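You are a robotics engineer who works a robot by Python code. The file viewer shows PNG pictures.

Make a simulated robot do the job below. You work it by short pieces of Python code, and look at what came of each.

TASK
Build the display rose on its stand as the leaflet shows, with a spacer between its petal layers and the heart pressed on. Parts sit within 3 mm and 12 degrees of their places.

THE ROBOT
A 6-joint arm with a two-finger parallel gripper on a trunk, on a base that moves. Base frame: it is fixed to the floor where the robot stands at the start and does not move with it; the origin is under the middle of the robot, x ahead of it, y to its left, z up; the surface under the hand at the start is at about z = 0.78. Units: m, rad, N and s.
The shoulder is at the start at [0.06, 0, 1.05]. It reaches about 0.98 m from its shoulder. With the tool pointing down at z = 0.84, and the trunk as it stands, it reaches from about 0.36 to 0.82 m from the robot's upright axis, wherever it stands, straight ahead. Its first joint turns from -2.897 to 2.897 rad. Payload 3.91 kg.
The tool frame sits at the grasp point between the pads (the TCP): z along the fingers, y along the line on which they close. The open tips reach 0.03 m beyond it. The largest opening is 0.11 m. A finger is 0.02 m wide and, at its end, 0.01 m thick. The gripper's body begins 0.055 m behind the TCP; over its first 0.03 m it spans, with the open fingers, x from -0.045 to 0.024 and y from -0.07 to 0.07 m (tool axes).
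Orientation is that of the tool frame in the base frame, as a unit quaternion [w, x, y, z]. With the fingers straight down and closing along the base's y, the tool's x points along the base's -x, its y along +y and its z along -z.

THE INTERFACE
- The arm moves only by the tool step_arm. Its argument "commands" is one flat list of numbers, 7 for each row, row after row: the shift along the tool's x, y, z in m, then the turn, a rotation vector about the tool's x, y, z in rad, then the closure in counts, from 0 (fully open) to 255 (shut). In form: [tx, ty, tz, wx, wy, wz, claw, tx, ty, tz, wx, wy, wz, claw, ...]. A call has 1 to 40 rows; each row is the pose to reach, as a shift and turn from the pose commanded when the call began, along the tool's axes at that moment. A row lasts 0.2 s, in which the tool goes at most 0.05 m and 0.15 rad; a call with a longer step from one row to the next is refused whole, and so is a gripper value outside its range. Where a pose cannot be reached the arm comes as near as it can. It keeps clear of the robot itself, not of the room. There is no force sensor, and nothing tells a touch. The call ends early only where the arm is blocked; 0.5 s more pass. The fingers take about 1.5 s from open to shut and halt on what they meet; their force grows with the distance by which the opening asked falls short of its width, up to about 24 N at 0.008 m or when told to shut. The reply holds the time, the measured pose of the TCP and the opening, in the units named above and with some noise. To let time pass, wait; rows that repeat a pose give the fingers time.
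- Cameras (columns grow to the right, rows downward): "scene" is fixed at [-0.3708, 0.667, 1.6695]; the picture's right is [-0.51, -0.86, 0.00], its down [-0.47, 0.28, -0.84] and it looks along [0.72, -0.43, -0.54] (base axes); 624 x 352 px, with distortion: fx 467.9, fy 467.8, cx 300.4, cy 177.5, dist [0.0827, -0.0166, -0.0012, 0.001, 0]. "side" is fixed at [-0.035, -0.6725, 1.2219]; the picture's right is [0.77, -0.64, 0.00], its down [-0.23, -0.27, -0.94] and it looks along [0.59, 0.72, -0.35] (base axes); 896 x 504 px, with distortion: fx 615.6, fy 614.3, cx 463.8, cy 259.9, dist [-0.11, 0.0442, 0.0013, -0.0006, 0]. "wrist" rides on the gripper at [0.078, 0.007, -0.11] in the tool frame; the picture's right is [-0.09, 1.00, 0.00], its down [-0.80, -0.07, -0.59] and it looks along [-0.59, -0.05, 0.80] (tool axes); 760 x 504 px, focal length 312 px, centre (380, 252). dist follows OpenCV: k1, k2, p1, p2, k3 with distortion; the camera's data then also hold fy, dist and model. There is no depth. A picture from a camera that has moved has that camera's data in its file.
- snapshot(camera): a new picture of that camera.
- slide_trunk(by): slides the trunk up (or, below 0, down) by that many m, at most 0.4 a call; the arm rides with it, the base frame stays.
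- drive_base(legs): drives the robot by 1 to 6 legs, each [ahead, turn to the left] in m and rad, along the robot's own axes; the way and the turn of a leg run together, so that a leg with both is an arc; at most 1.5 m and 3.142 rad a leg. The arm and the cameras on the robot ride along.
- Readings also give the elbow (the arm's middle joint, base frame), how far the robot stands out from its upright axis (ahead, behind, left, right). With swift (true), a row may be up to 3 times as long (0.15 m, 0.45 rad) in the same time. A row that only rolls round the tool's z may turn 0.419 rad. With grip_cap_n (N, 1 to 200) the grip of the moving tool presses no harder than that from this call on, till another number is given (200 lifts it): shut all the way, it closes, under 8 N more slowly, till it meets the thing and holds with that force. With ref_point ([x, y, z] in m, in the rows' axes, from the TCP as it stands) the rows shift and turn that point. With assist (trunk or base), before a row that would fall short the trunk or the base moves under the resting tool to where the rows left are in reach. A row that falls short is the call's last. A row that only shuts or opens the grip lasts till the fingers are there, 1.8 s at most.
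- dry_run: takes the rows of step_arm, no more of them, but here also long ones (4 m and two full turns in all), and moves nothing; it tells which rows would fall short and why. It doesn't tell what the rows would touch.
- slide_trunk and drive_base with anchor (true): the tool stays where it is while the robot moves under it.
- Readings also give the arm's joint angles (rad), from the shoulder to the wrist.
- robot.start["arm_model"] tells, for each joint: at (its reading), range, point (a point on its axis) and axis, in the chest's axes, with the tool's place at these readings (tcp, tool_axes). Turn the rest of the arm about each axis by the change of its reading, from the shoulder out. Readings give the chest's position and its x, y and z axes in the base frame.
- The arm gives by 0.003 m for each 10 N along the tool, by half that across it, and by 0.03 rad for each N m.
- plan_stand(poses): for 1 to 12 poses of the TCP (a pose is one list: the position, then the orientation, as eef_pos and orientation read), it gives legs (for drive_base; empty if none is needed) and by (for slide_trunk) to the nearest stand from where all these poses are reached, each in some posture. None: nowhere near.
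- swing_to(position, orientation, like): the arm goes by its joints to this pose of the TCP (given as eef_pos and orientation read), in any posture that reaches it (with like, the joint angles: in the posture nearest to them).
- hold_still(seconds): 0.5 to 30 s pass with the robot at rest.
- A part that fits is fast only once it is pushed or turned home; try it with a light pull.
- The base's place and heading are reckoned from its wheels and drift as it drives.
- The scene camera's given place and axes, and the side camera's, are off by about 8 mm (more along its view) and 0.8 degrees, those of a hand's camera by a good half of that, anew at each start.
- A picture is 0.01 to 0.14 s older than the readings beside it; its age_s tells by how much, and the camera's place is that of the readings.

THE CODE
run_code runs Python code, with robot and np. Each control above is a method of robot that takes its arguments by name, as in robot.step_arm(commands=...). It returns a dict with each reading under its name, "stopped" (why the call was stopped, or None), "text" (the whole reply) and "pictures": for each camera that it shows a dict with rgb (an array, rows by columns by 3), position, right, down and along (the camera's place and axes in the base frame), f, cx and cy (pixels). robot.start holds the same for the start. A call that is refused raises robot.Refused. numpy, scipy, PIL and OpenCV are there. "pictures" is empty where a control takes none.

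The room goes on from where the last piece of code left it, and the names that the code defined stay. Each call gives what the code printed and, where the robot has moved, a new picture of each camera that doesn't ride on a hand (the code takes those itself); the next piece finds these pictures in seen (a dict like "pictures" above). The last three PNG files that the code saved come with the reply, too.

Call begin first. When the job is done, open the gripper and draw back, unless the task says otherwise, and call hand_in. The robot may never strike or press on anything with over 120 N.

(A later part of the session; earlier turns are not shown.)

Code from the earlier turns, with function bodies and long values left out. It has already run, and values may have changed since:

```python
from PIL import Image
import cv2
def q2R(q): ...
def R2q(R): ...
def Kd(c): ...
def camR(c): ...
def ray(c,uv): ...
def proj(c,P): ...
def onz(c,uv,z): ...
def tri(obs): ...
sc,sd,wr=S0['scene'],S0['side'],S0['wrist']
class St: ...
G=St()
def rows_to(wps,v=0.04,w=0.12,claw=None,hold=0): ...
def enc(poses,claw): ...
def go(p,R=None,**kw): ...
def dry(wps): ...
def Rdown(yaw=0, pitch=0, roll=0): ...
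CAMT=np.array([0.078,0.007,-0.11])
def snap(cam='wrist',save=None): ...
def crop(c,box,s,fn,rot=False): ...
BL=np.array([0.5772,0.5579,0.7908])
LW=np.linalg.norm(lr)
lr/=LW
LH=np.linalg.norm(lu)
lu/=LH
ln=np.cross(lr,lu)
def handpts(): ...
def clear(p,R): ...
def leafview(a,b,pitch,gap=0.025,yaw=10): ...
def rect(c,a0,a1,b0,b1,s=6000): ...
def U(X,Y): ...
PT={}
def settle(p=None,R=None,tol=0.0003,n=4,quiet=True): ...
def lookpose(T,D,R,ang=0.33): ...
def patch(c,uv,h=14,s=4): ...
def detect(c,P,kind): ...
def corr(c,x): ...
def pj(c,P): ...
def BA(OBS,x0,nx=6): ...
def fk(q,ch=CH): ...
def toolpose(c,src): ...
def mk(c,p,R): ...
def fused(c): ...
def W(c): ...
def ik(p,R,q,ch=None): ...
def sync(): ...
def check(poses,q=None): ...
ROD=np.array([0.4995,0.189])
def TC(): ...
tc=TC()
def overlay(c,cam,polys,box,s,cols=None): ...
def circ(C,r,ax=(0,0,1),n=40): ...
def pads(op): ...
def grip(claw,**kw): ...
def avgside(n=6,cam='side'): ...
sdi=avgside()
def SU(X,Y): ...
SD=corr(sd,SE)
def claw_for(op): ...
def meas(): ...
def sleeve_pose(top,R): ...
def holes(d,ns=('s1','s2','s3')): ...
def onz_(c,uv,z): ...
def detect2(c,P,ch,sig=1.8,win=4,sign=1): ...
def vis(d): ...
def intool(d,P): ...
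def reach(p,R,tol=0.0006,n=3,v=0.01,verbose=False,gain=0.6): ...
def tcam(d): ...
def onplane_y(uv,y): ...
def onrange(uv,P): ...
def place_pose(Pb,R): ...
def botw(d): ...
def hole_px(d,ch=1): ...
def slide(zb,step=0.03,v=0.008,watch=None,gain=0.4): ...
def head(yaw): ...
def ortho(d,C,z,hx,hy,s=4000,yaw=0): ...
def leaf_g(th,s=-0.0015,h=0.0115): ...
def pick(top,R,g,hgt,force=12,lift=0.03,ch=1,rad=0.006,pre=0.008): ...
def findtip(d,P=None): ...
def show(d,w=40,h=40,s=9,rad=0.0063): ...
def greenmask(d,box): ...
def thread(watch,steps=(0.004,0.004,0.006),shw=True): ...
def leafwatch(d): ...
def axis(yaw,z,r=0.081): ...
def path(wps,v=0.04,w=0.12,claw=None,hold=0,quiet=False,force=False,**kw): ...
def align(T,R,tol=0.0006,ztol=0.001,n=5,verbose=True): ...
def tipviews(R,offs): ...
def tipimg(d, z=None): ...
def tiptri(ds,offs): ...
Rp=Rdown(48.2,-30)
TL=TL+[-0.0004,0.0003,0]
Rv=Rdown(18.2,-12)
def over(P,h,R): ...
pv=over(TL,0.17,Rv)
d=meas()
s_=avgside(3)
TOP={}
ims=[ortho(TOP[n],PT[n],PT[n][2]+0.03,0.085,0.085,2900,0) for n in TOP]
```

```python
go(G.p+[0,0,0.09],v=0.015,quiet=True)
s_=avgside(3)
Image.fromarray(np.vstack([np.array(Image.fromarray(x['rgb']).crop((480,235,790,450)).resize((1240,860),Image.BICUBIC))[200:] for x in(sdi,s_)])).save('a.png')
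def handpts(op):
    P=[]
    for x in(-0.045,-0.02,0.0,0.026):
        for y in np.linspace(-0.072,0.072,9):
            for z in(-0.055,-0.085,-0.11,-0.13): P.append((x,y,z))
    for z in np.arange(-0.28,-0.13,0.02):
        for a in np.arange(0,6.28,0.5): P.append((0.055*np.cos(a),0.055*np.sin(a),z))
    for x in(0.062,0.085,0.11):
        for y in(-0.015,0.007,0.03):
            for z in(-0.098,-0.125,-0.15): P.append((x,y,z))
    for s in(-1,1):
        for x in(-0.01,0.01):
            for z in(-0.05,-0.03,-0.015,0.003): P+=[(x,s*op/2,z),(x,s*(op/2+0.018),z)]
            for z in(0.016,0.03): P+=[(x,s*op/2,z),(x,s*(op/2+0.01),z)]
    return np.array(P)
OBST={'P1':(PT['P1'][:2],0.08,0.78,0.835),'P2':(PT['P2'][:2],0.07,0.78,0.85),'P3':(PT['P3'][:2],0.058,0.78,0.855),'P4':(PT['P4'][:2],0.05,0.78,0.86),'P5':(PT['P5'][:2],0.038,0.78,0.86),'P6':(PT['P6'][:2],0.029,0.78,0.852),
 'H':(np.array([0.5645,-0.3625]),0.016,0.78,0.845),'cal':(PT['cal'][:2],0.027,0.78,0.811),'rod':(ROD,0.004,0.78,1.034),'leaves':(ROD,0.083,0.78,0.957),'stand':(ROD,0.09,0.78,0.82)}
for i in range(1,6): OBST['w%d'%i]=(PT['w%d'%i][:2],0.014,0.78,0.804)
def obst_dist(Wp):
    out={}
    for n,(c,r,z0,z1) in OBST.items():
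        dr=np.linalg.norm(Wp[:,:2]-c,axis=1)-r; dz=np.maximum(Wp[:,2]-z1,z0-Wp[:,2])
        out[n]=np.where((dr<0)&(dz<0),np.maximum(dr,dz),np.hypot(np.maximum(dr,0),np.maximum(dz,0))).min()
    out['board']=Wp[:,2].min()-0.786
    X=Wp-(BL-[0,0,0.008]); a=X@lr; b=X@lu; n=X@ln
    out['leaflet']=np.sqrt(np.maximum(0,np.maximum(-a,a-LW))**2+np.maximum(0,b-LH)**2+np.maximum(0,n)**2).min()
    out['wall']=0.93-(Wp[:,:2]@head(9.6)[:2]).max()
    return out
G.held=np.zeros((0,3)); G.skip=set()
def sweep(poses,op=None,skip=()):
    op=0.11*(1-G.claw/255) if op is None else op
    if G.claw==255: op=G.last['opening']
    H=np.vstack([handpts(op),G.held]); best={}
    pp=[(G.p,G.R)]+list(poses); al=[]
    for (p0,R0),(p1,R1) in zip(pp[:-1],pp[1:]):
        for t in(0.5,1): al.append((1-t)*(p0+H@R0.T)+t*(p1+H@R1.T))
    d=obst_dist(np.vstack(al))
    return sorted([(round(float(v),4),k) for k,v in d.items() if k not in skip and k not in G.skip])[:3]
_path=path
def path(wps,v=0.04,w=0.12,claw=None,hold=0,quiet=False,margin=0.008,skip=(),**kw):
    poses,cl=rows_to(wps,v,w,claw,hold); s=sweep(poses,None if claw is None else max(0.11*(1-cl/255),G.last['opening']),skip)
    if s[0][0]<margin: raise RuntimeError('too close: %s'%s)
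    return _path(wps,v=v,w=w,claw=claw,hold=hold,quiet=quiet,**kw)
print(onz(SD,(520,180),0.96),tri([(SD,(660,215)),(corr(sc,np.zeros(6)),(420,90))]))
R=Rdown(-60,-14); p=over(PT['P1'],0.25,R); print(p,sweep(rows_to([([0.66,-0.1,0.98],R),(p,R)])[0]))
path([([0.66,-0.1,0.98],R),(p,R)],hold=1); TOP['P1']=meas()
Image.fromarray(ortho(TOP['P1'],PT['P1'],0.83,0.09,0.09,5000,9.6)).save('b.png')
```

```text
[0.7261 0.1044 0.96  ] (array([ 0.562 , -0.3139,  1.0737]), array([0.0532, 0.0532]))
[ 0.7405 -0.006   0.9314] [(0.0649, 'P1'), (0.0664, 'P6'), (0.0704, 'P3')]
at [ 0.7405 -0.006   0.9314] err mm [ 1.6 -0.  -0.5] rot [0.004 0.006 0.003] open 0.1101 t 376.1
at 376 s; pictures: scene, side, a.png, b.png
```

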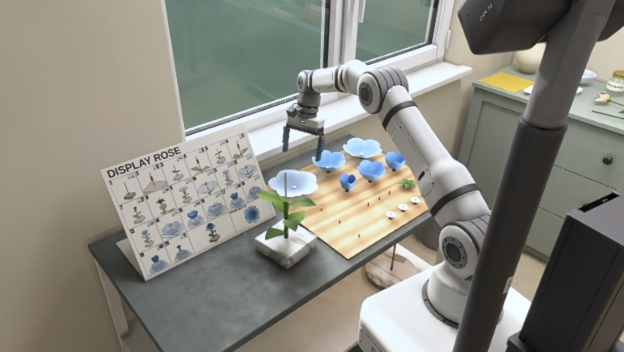

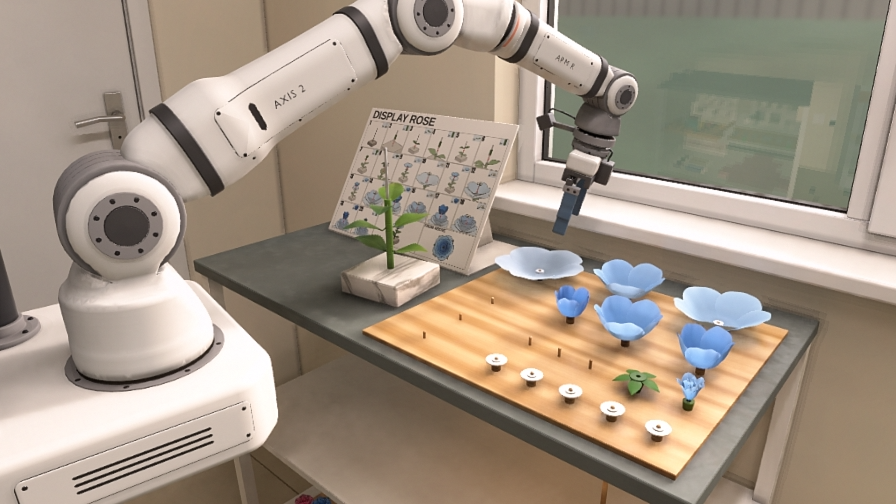

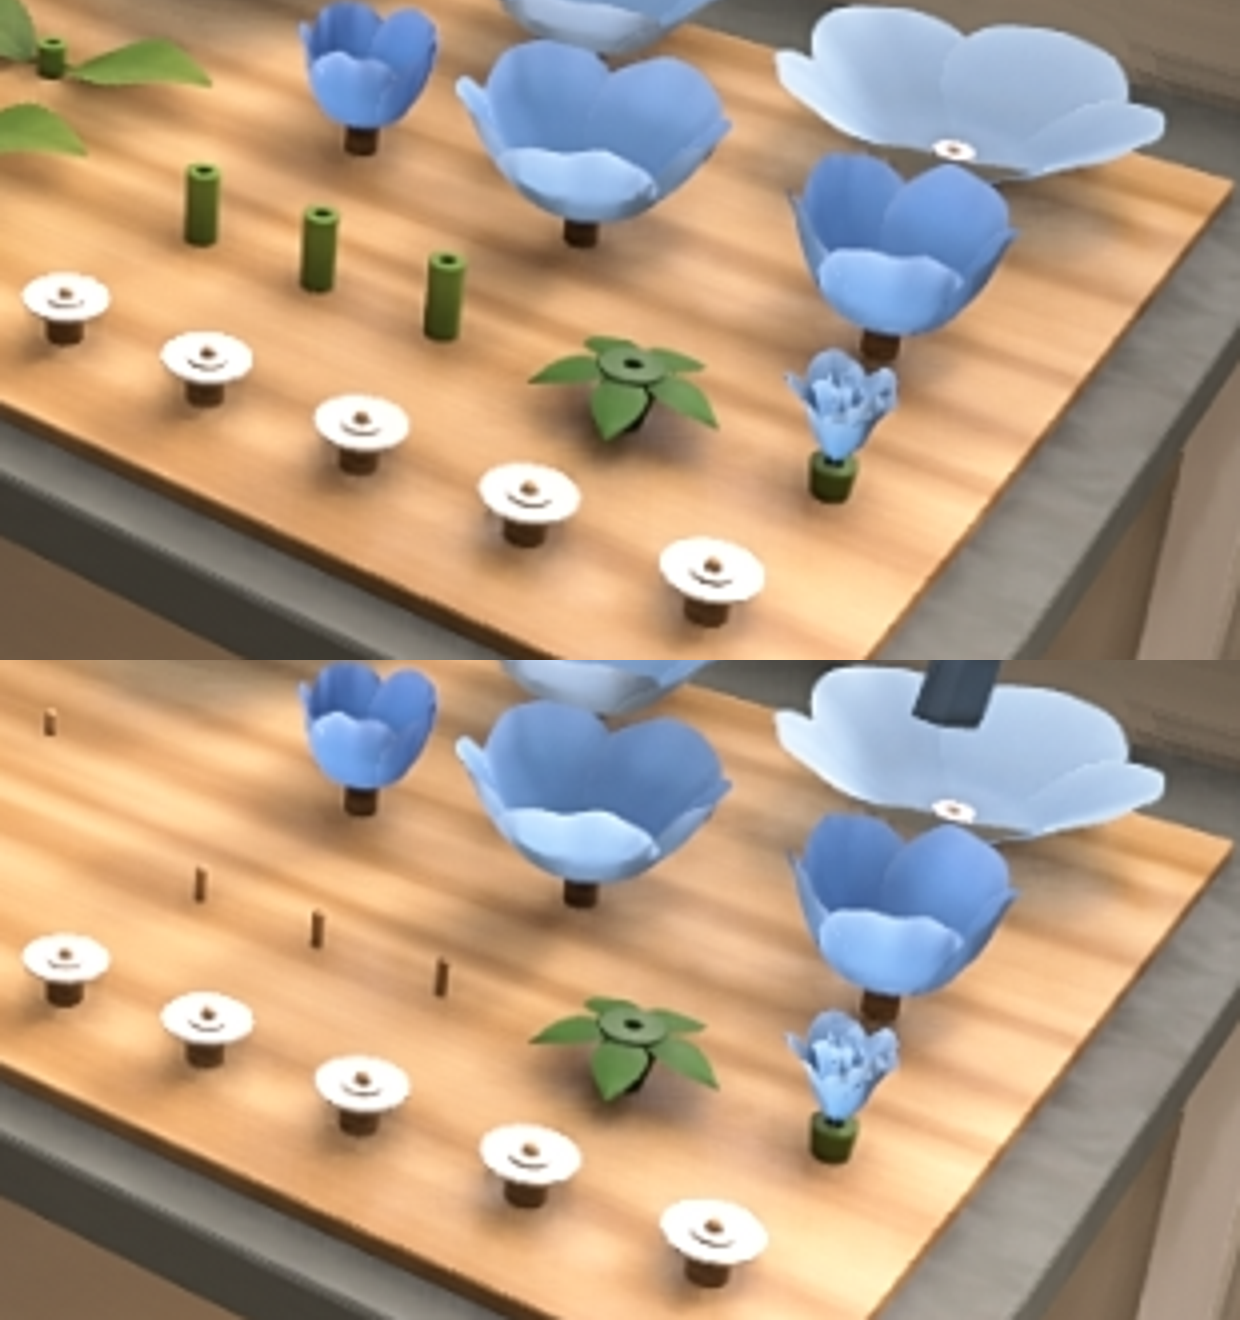

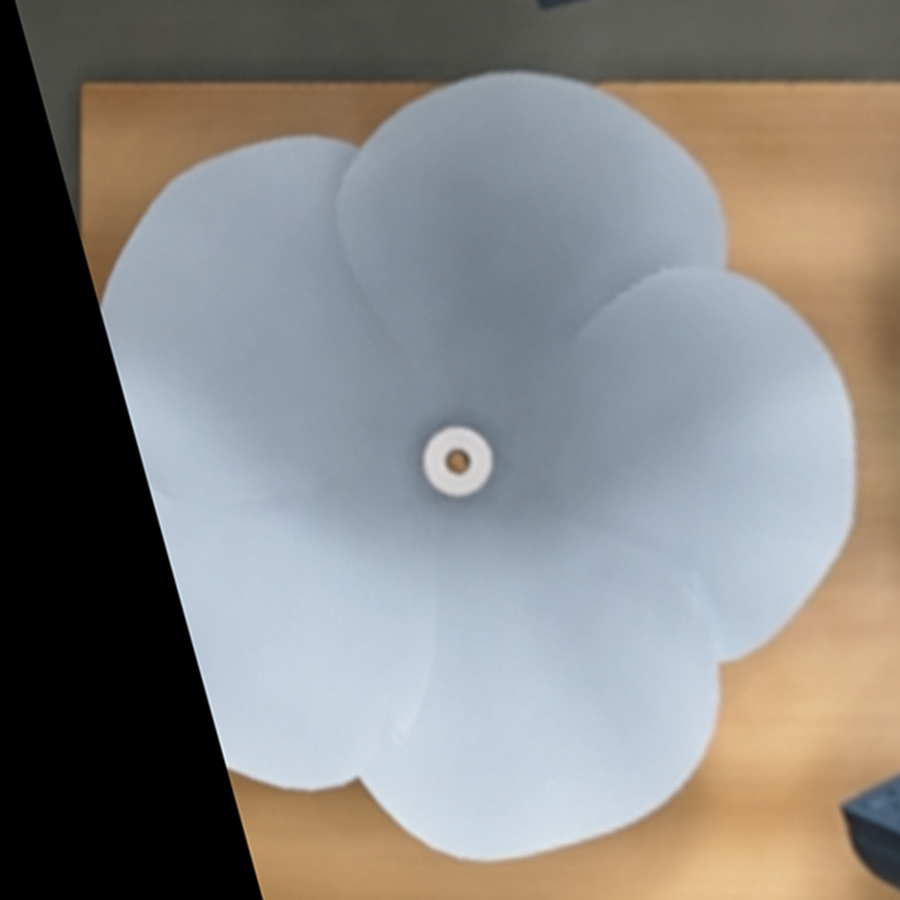

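```python
def unortho(d,C,z,hx,hy,s,yaw,XY):
    a=head(yaw-90);b=head(yaw); P=np.r_[C[:2],z]+(XY[0]/s-hx)*a+(hy-XY[1]/s)*b; return pj(d,P)
dc=TOP['cal']; zc=PT['cal'][2]+0.03
tips=[(318,1224-986),(261,1159-986),(181,1192-986),(189,1279-986),(274,1298-986)]
def S4(X,Y): return (480+X/4,235+(Y-660+200)/4)
stips=[S4(720,1089),S4(707,1015),S4(587,998),S4(529,1043),S4(606,1101)]
for t,s in zip(tips,stips):
    P,e=tri([(dc,unortho(dc,PT['cal'],zc,0.085,0.085,2900,0,t)),(SD,s)]); r=P-PT['cal']; print(P,e,np.hypot(*r[:2]).round(4),np.degrees(np.arctan2(r[1],r[0])).round(1))
print(tri([(dc,detect2(dc,PT['cal'],1)),(SD,S4(633,1025))]))
hp=unortho(TOP['H'],PT['H'],0.83,0.085,0.085,2900,0,(1225-986,728-493))
print('heart',onz_(TOP['H'],hp,0.82),tri([(TOP['H'],hp),(SD,S4(845,1045))]),tri([(TOP['H'],hp),(SD,S4(832,1126))]))
def tilt_g(th,h,s=0.0):
    # tool-frame point that lies h above the lowest finger corner and on the pad's centre line shifted by s
    t=np.radians(th); z=0.03-(h-(0.01+s)*np.sin(t))/np.cos(t); return np.array([s,0.00055,z])
for yaw in(117.6,153.6,45.6):
  for th in(15,22,30):
    R=Rdown(yaw,-th); g=tilt_g(th,0.013); p=np.r_[PT['cal'][:2],0.803]-R@g
    dd=obst_dist(p+handpts(0.062)@R.T); print(yaw,th,g,sorted([(round(float(v),4),k) for k,v in dd.items() if k not in('cal',)])[:4])
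Image.fromarray(ortho(dc,PT['cal'],0.805,0.035,0.035,12000,9.6)).save('a.png')
```

```text
[ 0.5556 -0.329   0.8   ] [0.0006 0.0006] 0.0314 -85.9
[ 0.5833 -0.3042  0.8042] [0.0007 0.0007] 0.0308 -12.4
[ 0.5691 -0.2689  0.7996] [0.0001 0.0001] 0.0328 61.2
[ 0.5317 -0.2732  0.7997] [0.0008 0.0008] 0.0326 131.5
[ 0.5233 -0.3099  0.7997] [0.0005 0.0005] 0.0324 -157.8
(array([ 0.5528, -0.2971,  0.8092]), array([0.0005, 0.0005]))
heart [ 0.5688 -0.3621  0.82  ] (array([ 0.5687, -0.3618,  0.8261]), array([0.0005, 0.0005])) (array([ 0.5686, -0.3616,  0.7975]), array([0., 0.]))
117.6 15 [0.     0.0006 0.0192] [(0.0039, 'P4'), (0.004, 'board'), (0.0165, 'w4'), (0.0318, 'P5')]
117.6 22 [0.     0.0006 0.02  ] [(0.004, 'board'), (0.0051, 'P4'), (0.0155, 'w4'), (0.0313, 'P5')]
117.6 30 [0.     0.0006 0.0208] [(-0.0012, 'P4'), (0.004, 'board'), (0.0143, 'w4'), (0.031, 'P5')]
153.6 15 [0.     0.0006 0.0192] [(0.004, 'board'), (0.0133, 'H'), (0.022, 'P4'), (0.0328, 'w4')]
153.6 22 [0.     0.0006 0.02  ] [(0.004, 'board'), (0.0128, 'H'), (0.0251, 'P4'), (0.0307, 'w4')]
153.6 30 [0.     0.0006 0.0208] [(0.004, 'board'), (0.0126, 'H'), (0.0271, 'P4'), (0.0284, 'w4')]
45.6 15 [0.     0.0006 0.0192] [(0.003, 'P5'), (0.004, 'board'), (0.0098, 'P4'), (0.0126, 'H')]
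45.6 22 [0.     0.0006 0.02  ] [(-0.0043, 'P5'), (0.0021, 'P4'), (0.004, 'board'), (0.0121, 'H')]
45.6 30 [0.     0.0006 0.0208] [(-0.0049, 'P4'), (-0.0041, 'P5'), (0.004, 'board'), (0.0119, 'H')]
at 376 s; pictures: a.png
```

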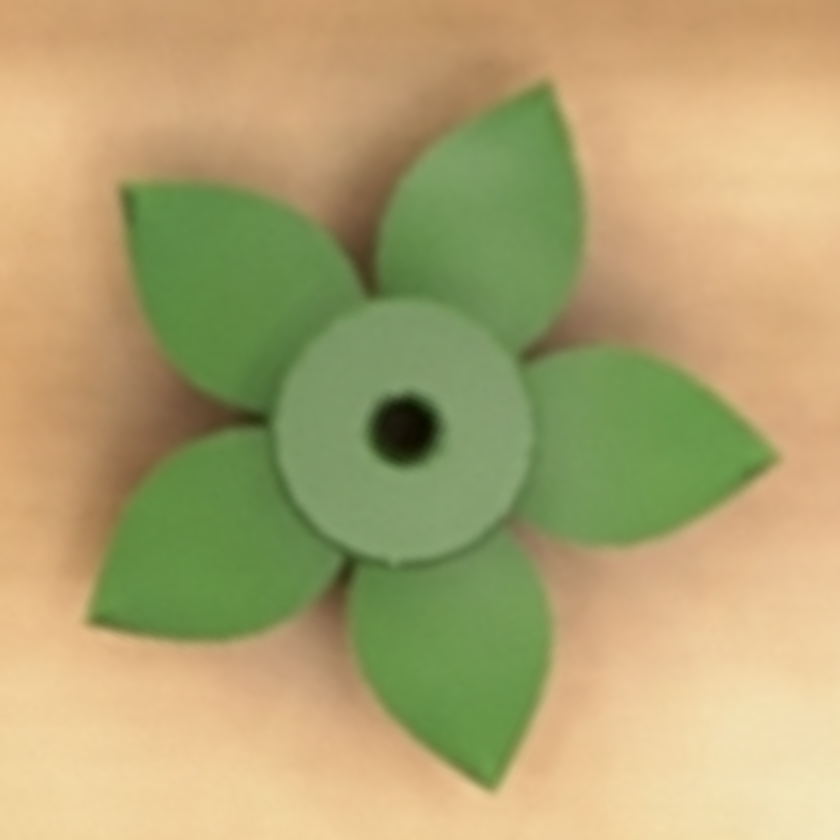

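```python
OBST['H']=(np.array([0.5687,-0.3617]),0.017,0.78,0.848); PT['H']=np.array([0.5686,-0.3617,0.7975])
Rc=Rdown(149.6,-30); gc=tilt_g(30,0.013)+Rc.T@[0,0,0.0065]+[0,0.0042,0]; print(gc)
top=np.array([0.5530,-0.2974,0.8095]); p=top-Rc@gc
path([([0.62,-0.1,1.0],Rdown(20,0))],claw=claw_for(0.066),quiet=True)
path([([0.56,-0.25,0.97],Rc),(p+[0,0,0.08],Rc),(p+[0,0,0.035],Rc,0.015)],hold=1,skip=('cal',))
d=reach(p+[0,0,0.035],Rc,n=1)
top=onz_(d,detect2(d,top,1),top[2]); print(top); p=top-Rc@gc
G.skip={'cal','board'}
go(G.p+(p+[0,0,0.006]-d['tp']),v=0.008,hold=1); d=reach(p+[0,0,0.004],Rc,n=1)
s_=avgside(3)
Image.fromarray(np.hstack([overlay(d,d,[circ(top,0.011)],(270,130,490,300),4),overlay(s_,SD,[top],(590,330,690,415),8)])).save('a.png')
```

```text
[0.0032 0.0047 0.0151]
Traceback (most recent call last):
  File "code61", line 6, in <module>
    path([([0.56,-0.25,0.97],Rc),(p+[0,0,0.08],Rc),(p+[0,0,0.035],Rc,0.015)],hold=1,skip=('cal',))
    ~~~~^^^^^^^^^^^^^^^^^^^^^^^^^^^^^^^^^^^^^^^^^^^^^^^^^^^^^^^^^^^^^^^^^^^^^^^^^^^^^^^^^^^^^^^^^^
  File "code59", line 47, in path
    return _path(wps,v=v,w=w,claw=claw,hold=hold,quiet=quiet,**kw)
  File "code42", line 5, in path
    if bad and not force: raise RuntimeError('check: %s %s'%(bad,Q[-1]))
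                          ^^^^^^^^^^^^^^^^^^^^^^^^^^^^^^^^^^^^^^^^^^^^^^
RuntimeError: check: limit joint 6 [ 0.536   0.5356  0.      2.0572  0.1067  0.0254 -3.253 ]
at 379 s; pictures: scene, side
```

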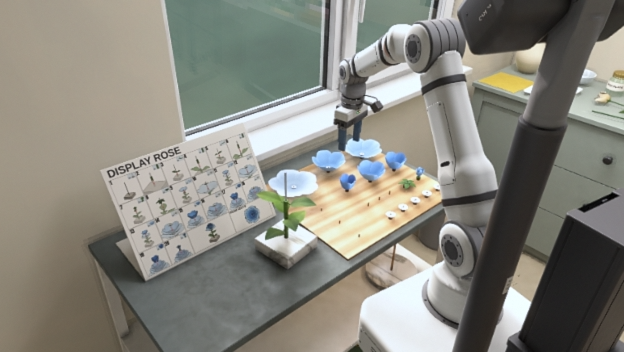

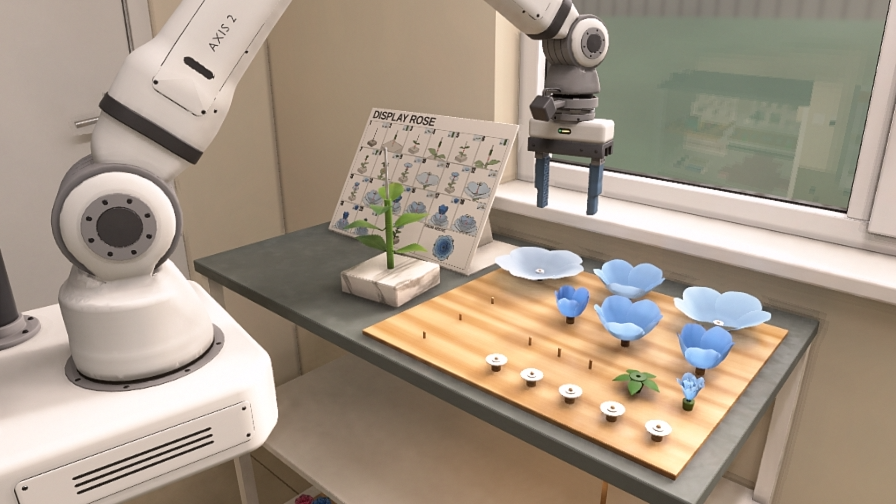

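```python
Rc=Rdown(113.2,-24); gc=tilt_g(24,0.013)+Rc.T@[0,0,0.0065]+[0,-0.0042,0]; print(gc)
p=top-Rc@gc
dd=obst_dist(p+handpts(0.066)@Rc.T); print(sorted([(round(float(v),4),k) for k,v in dd.items() if k not in('cal',)])[:4])
path([([0.56,-0.25,0.97],Rc),(p+[0,0,0.08],Rc),(p+[0,0,0.035],Rc,0.015)],hold=1,skip=('cal',))
d=reach(p+[0,0,0.035],Rc,n=1)
top=onz_(d,detect2(d,top,1),top[2]); print(top); p=top-Rc@gc
G.skip={'cal','board'}
go(G.p+(p+[0,0,0.006]-d['tp']),v=0.008,hold=1,margin=0.004); d=reach(p+[0,0,0.004],Rc,n=0)
s_=avgside(3)
Image.fromarray(np.hstack([overlay(d,d,[circ(top,0.011)],(270,130,490,300),4),overlay(s_,SD,[top],(590,330,690,415),8)])).save('a.png')
```

```text
[ 0.0026 -0.0036  0.0143]
[(0.0036, 'P4'), (0.004, 'board'), (0.0122, 'w4'), (0.0308, 'P5')]
at [ 0.5464 -0.2913  0.8565] err mm [ 2.2 -0.5  0.8] rot [-0.002  0.003  0.003] open 0.0659 t 383.3
[ 0.5514 -0.2982  0.8095]
at [ 0.5433 -0.2916  0.8279] err mm [2.4 0.2 0.3] rot [-0.003  0.006  0.005] open 0.0659 t 385.0
at 385 s; pictures: scene, side, a.png
```

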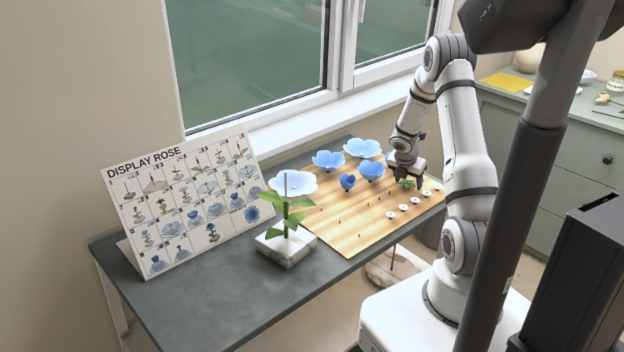

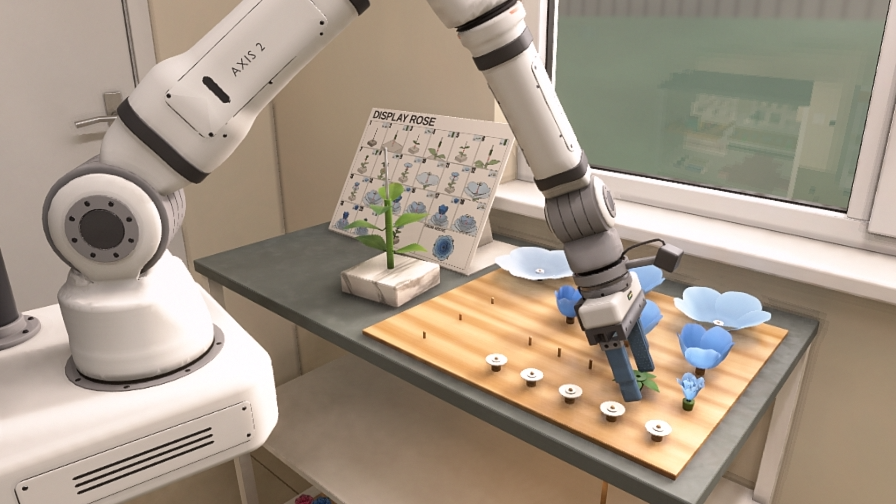

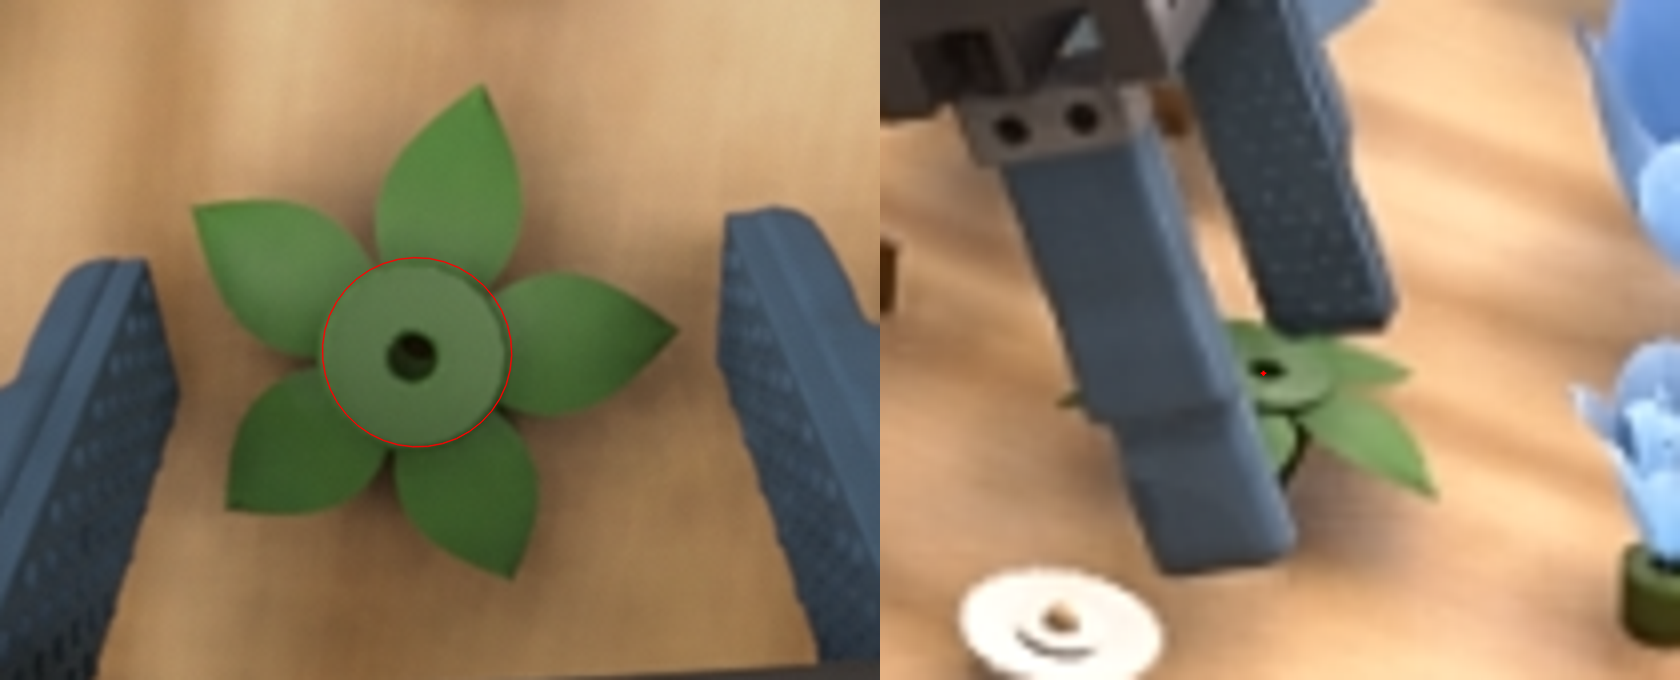

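```python
def finepos(top,g,det,n=5,ty=0.0006,tall=0.0014,**kw):
    for i in range(n):
        d=meas(); t2=onz_(d,det(d,top),top[2]); e=intool(d,t2)-g; ew=d['tR']@e; print('  grasp err tool',(e*1000).round(1),'world',(ew*1000).round(1))
        if abs(e[1])<ty and np.linalg.norm(e)<tall: break
        go(G.p+ew*(0.7 if np.linalg.norm(e)<0.003 else 0.9),v=0.004,hold=1,quiet=True,**kw)
    return d,t2
d0,t2=finepos(top,gc,lambda d,t:detect2(d,t,1),margin=0.001)
print(grip(255,grip_cap_n=8)); d1=meas()
tt=intool(d0,t2); up=d0['tR'].T@[0,0,1]
Image.fromarray(np.hstack([overlay(x,tc,[circ(tt,0.011,up)],(280,130,480,300),4) for x in(d0,d1)])).save('a.png')
```

```text
grasp err tool [-2.8  1.2  5.5] world [-1.2 -0.2 -6.1]
  grasp err tool [ 1.2 -0.8 -0.3] world [ 1.1 -0.6  0.8]
  grasp err tool [-0.1 -0.   0.3] world [ 0.  -0.  -0.3]
0.0548
at 388 s; pictures: scene, side, a.png
```

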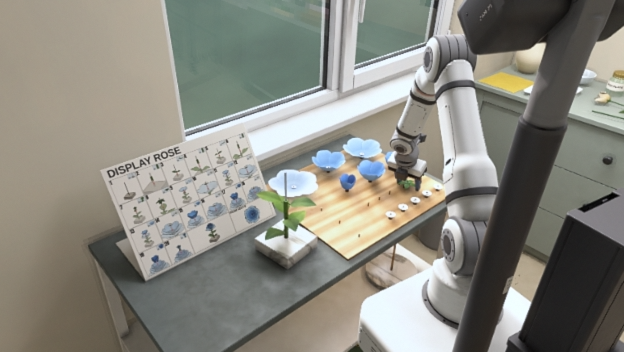

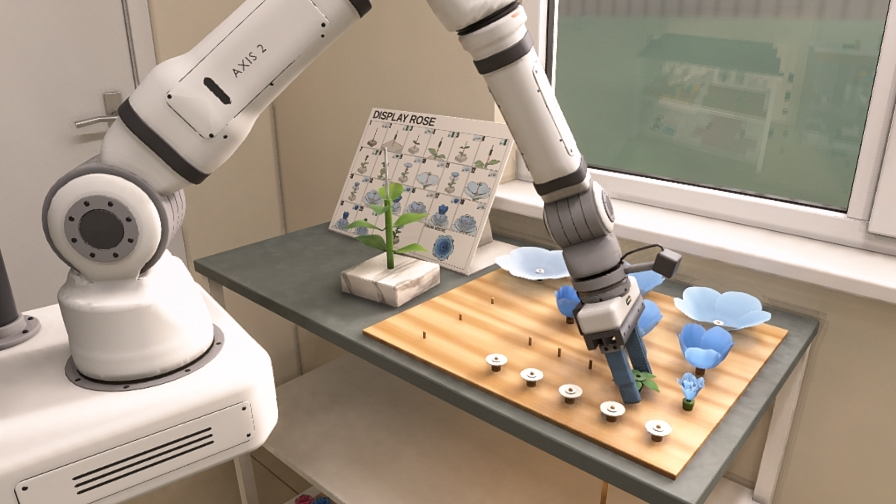

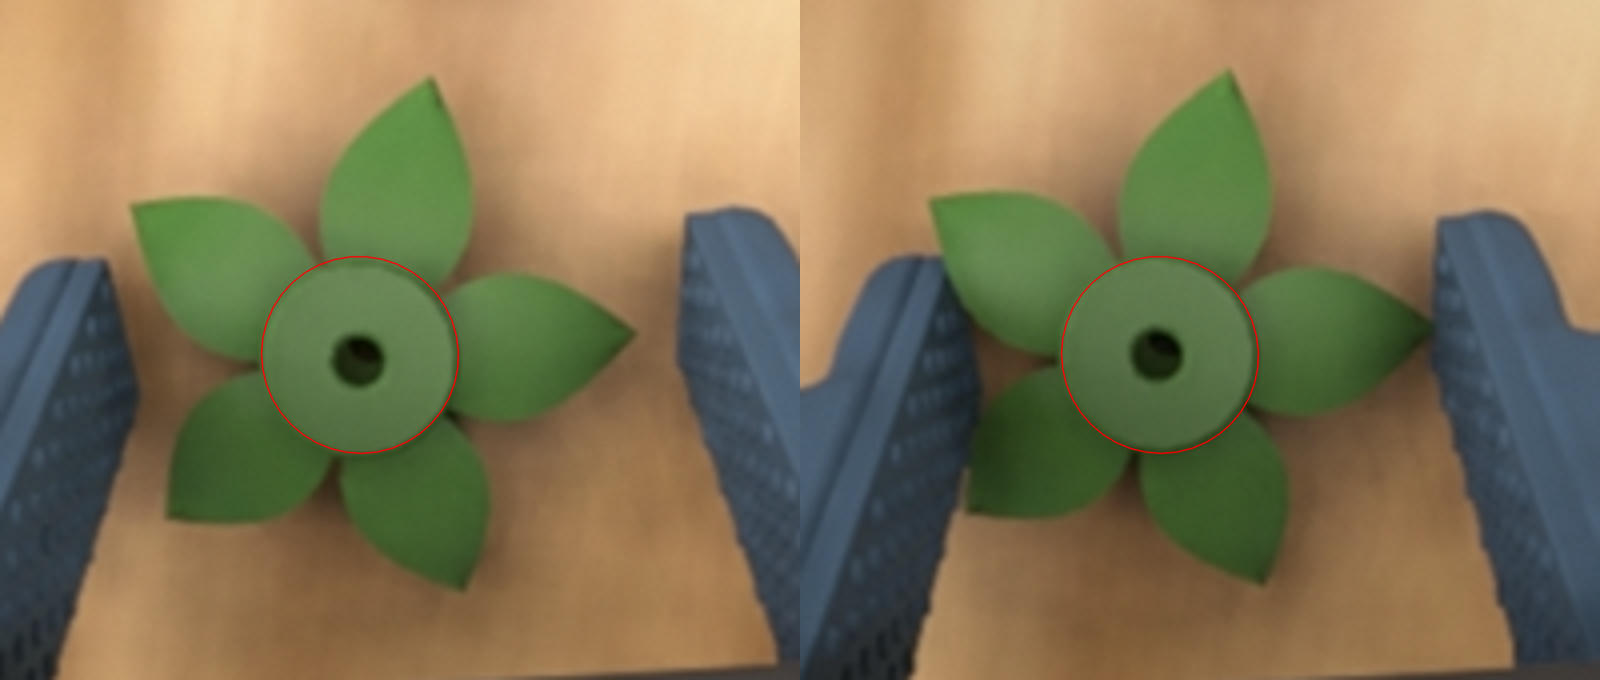

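```python
go(G.p+[0,0,0.018],v=0.004,hold=1,margin=0.001,quiet=True); d2=meas()
go(G.p+[0,0,0.04],v=0.01,hold=1,margin=0.001); d3=meas(); s_=avgside(3)
Image.fromarray(np.vstack([np.hstack([overlay(x,tc,[circ(tt,0.011,up)],(280,130,480,300),4) for x in(d2,d3)]),overlay(s_,SD,[d3['tp']+d3['tR']@tt,d3['tp']+d3['tR']@(tt-up*0.0235)],(560,300,720,380),10)])).save('a.png')
```

```text
at [ 0.5429 -0.2922  0.8809] err mm [ 2.5  0.9 -0.9] rot [0.005 0.003 0.006] open 0.0548 t 390.6
at 391 s; pictures: scene, side, a.png
```

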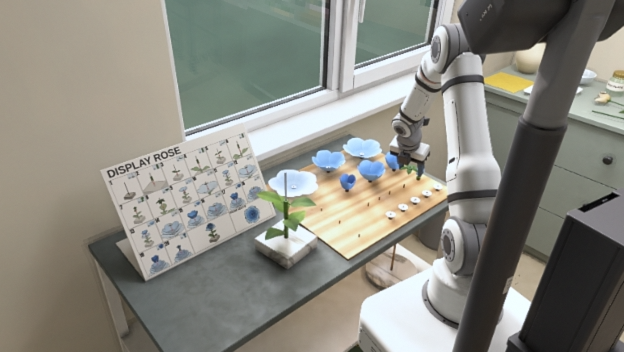

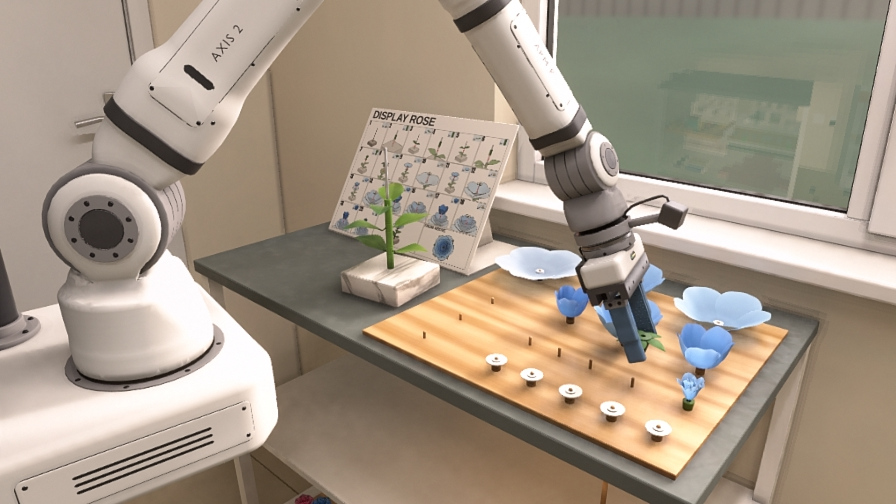

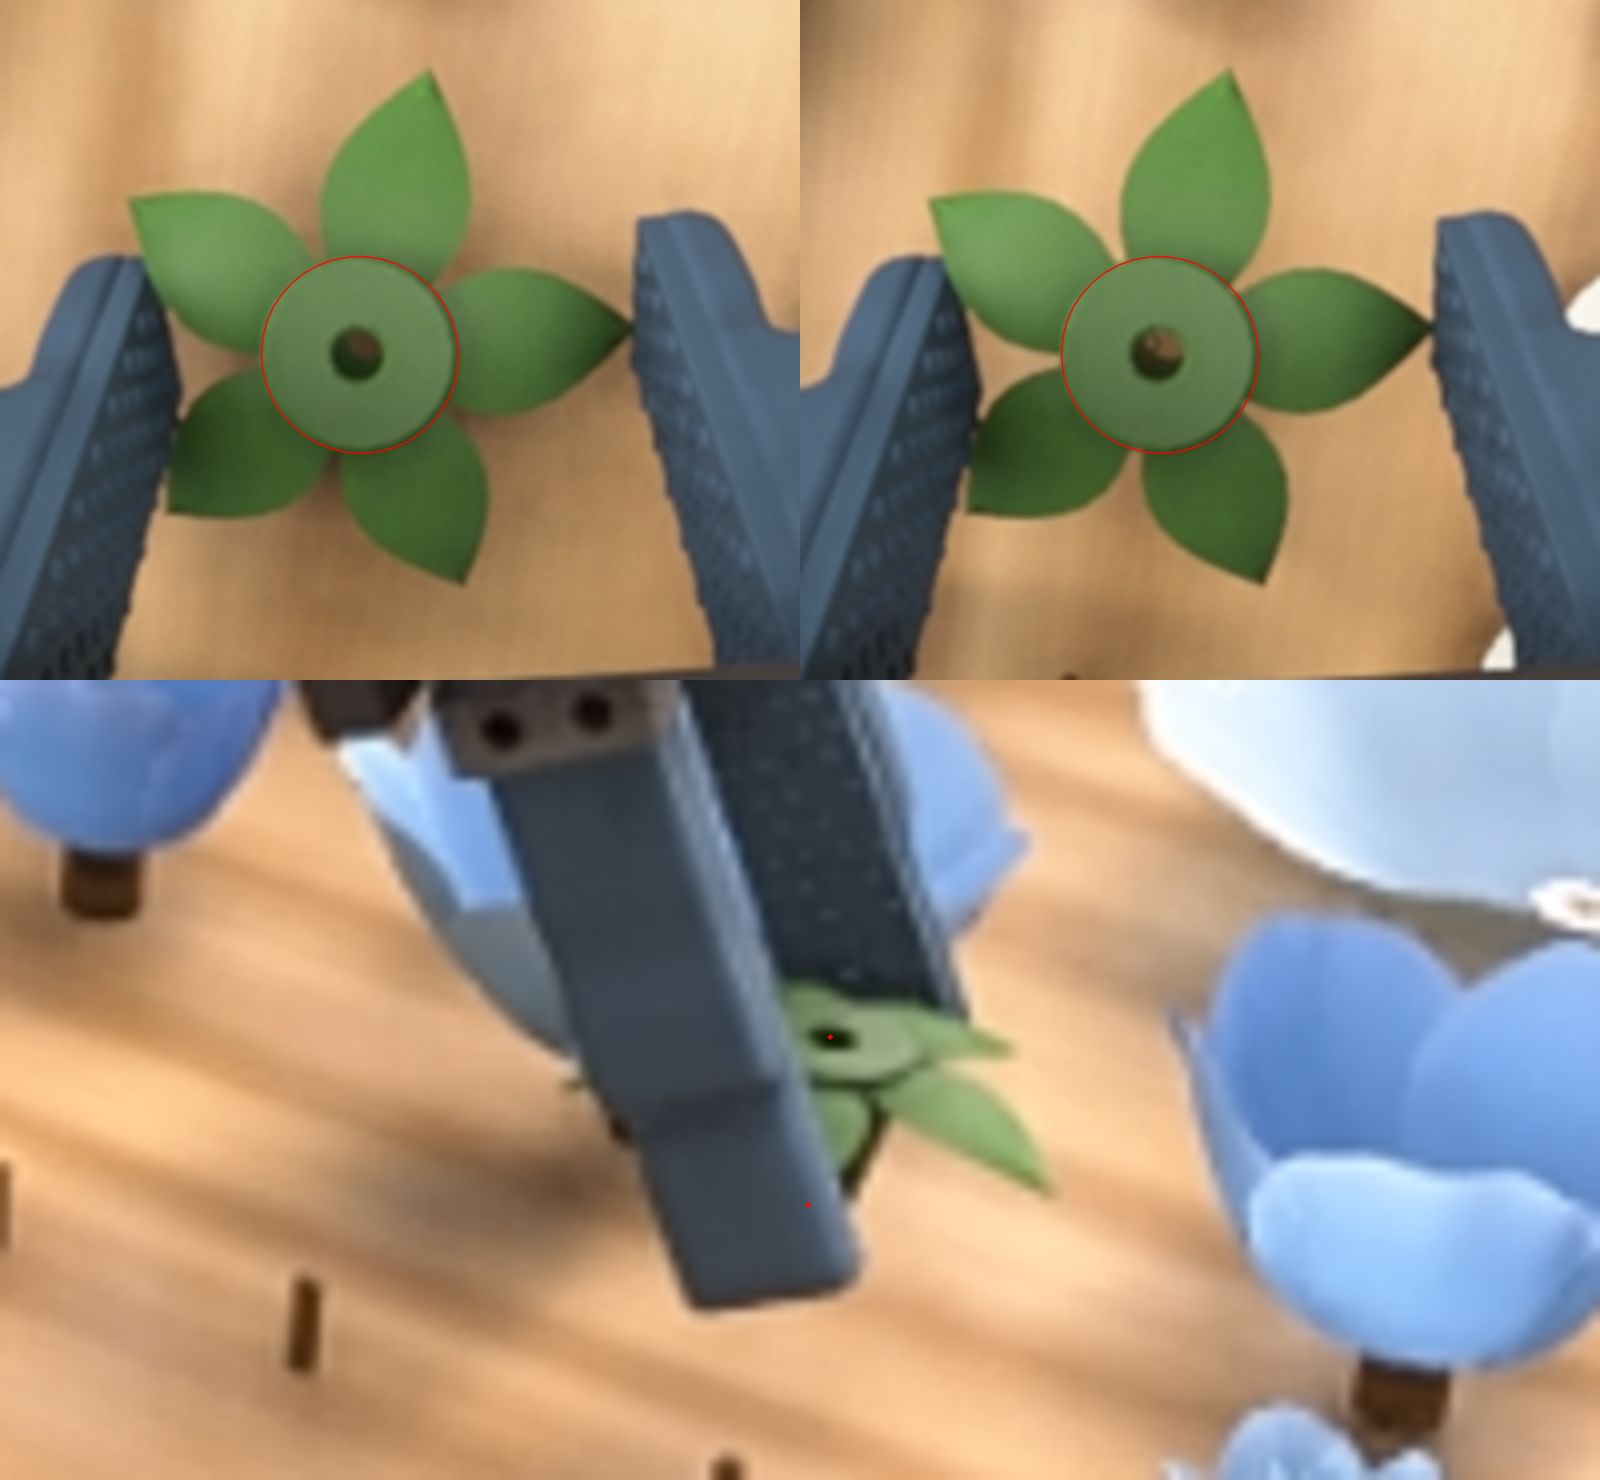

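```python
del OBST['cal']; G.skip=set()
G.top=onrange((369.25,218.25),tt); G.up=up; G.bot=G.top-up*0.0235; G.held=np.vstack([circ(G.top-up*0.009,0.033,up,12),G.bot])
Rp=Rdown(52.2,-24); TL=np.array([0.4989,0.1890,1.033])
path([(G.p+[0,0,0.2],None),(place_pose(TL+[0,0,0.05],Rp),Rp)],hold=1)
sv=head(52.2)
ds,im=tipviews(Rp,[sv*0.035+[0,0,0.02],sv*0.045+[0,0,0.018],-sv*0.035+[0,0,0.02],-sv*0.03+[0,0,0.018]])
Image.fromarray(im).save('b.png')
G.skip={'rod'}
go(place_pose(TL+[0,0,0.015],Rp),Rp,v=0.02,hold=1,quiet=True)
d=align(TL+[0,0,0.008],Rp,tol=0.001,n=2,verbose=False)
d=align(TL+[0,0,0.003],Rp,n=3)
Image.fromarray(show(d)).save('a.png')
```

```text
at [0.501  0.1984 1.1188] err mm [ 2.8 -1.  -2.3] rot [0.002 0.004 0.003] open 0.0547 t 394.7
  off [ 1.  -0.3 -4.6] [ 1.  2. -7.]
  off [-0.8  0.4 -0.7] [ 2.  0. -5.]
  off [-0.3 -0.1  0.5] [ 2.  1. -5.]
at 402 s; pictures: scene, side, b.png, a.png
```

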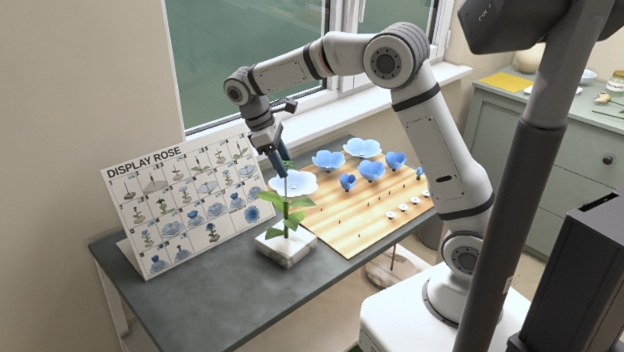

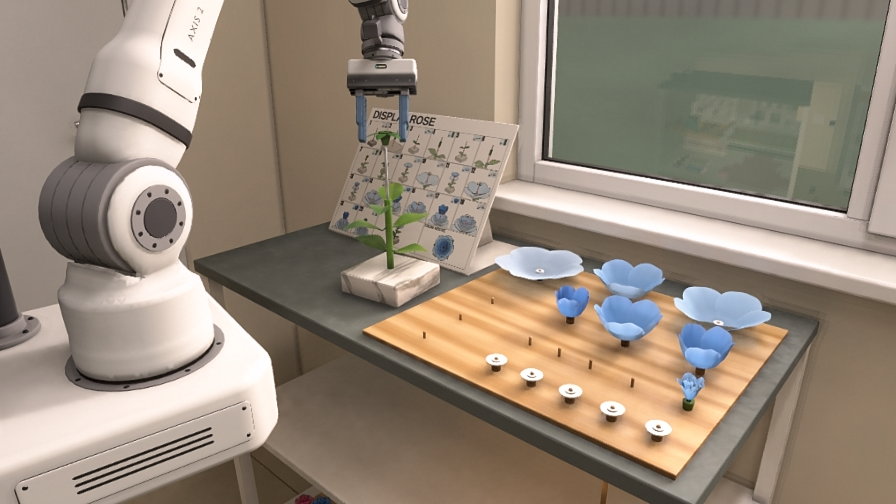

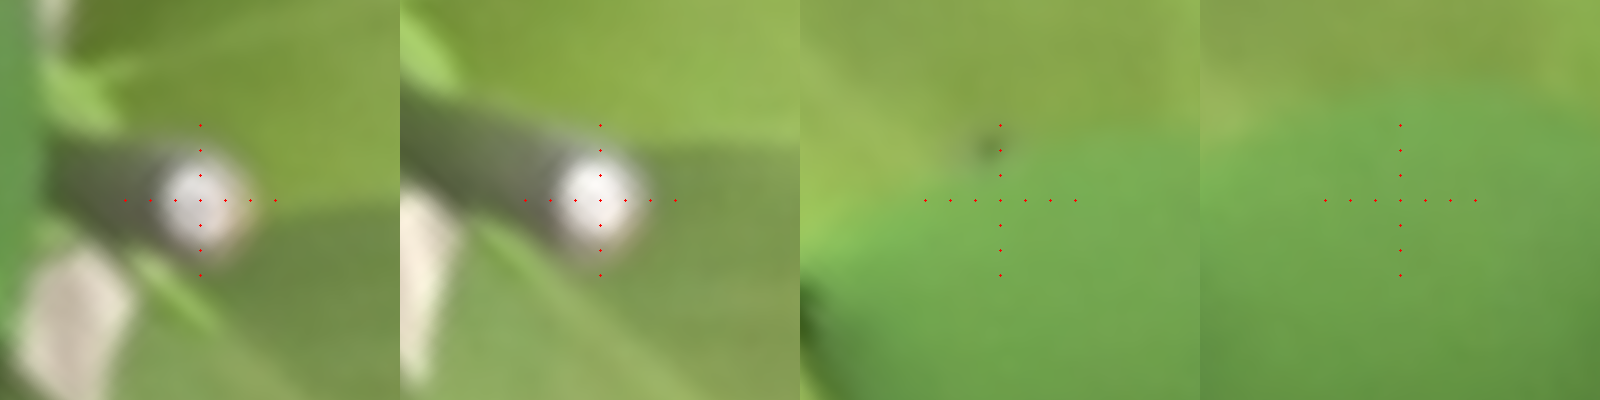

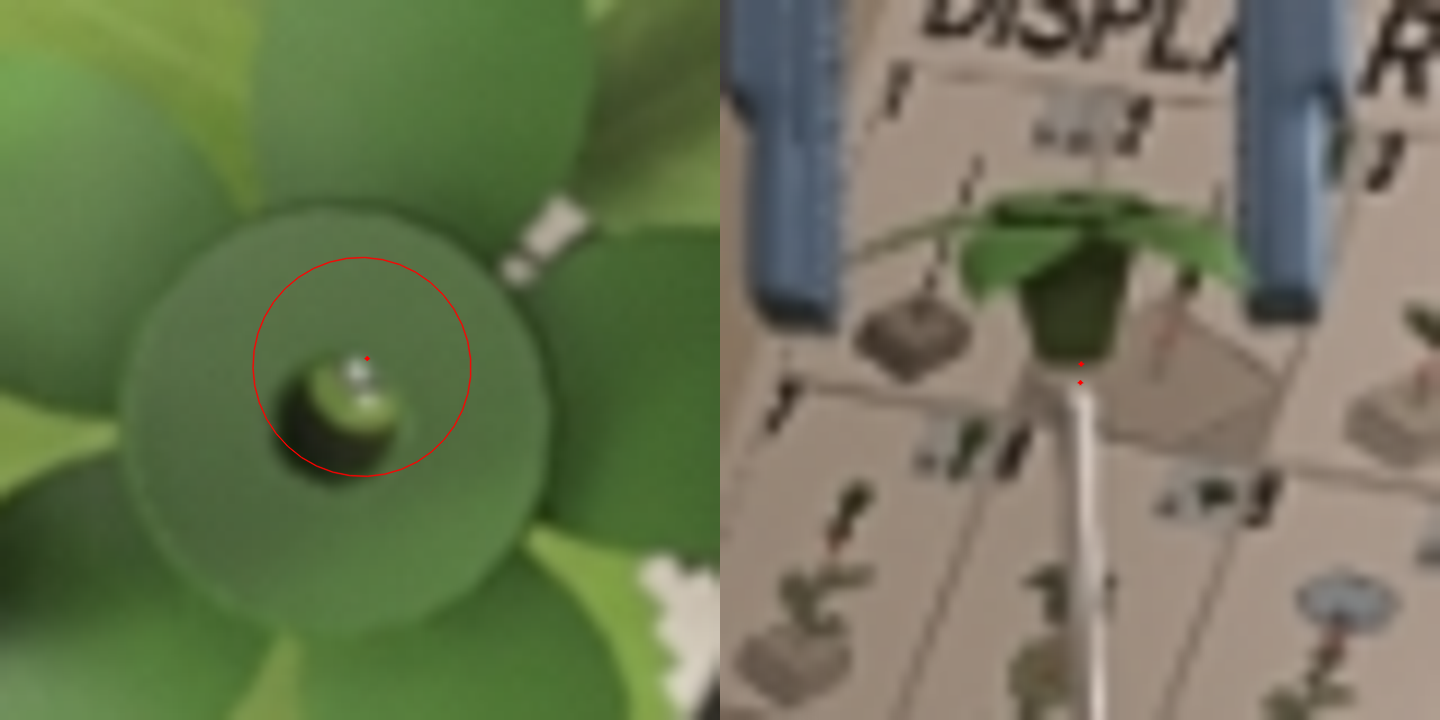

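```python
def edge_shift(ref,box):
    a=cv2.cvtColor(ref['rgb'][box[1]:box[3],box[0]:box[2]],cv2.COLOR_RGB2GRAY).astype('f4')
    def w(d):
        m=8; b=cv2.cvtColor(d['rgb'][box[1]-m:box[3]+m,box[0]-m:box[2]+m],cv2.COLOR_RGB2GRAY).astype('f4')
        r=cv2.matchTemplate(b,a,cv2.TM_CCOEFF_NORMED); j,i=np.unravel_index(r.argmax(),r.shape)
        if i in(0,2*m) or j in(0,2*m): return 'far'
        dx=0.5*(r[j,i-1]-r[j,i+1])/(r[j,i-1]-2*r[j,i]+r[j,i+1]); dy=0.5*(r[j-1,i]-r[j+1,i])/(r[j-1,i]-2*r[j,i]+r[j+1,i])
        return (round(float(i+dx-m),1),round(float(j+dy-m),1),round(float(r.max()),2))
    return w
go(G.p+head(-32)*0.0003,hold=0,quiet=True)
d=thread(edge_shift(d,(342,191,396,245)),steps=(0.005,0.005,0.008))
```

```text
(-0.1, 0.0, 0.98)
[-0.2  0.7 -1.8] (0.0, 0.1, 0.95) 0.0547
[ 0.  -0.5 -6.1] (0.1, 0.1, 0.82) 0.0547
[ -0.5   1.1 -15.5] (0.3, -0.0, 0.75) 0.0547
at 405 s; pictures: scene, side, a.png
```

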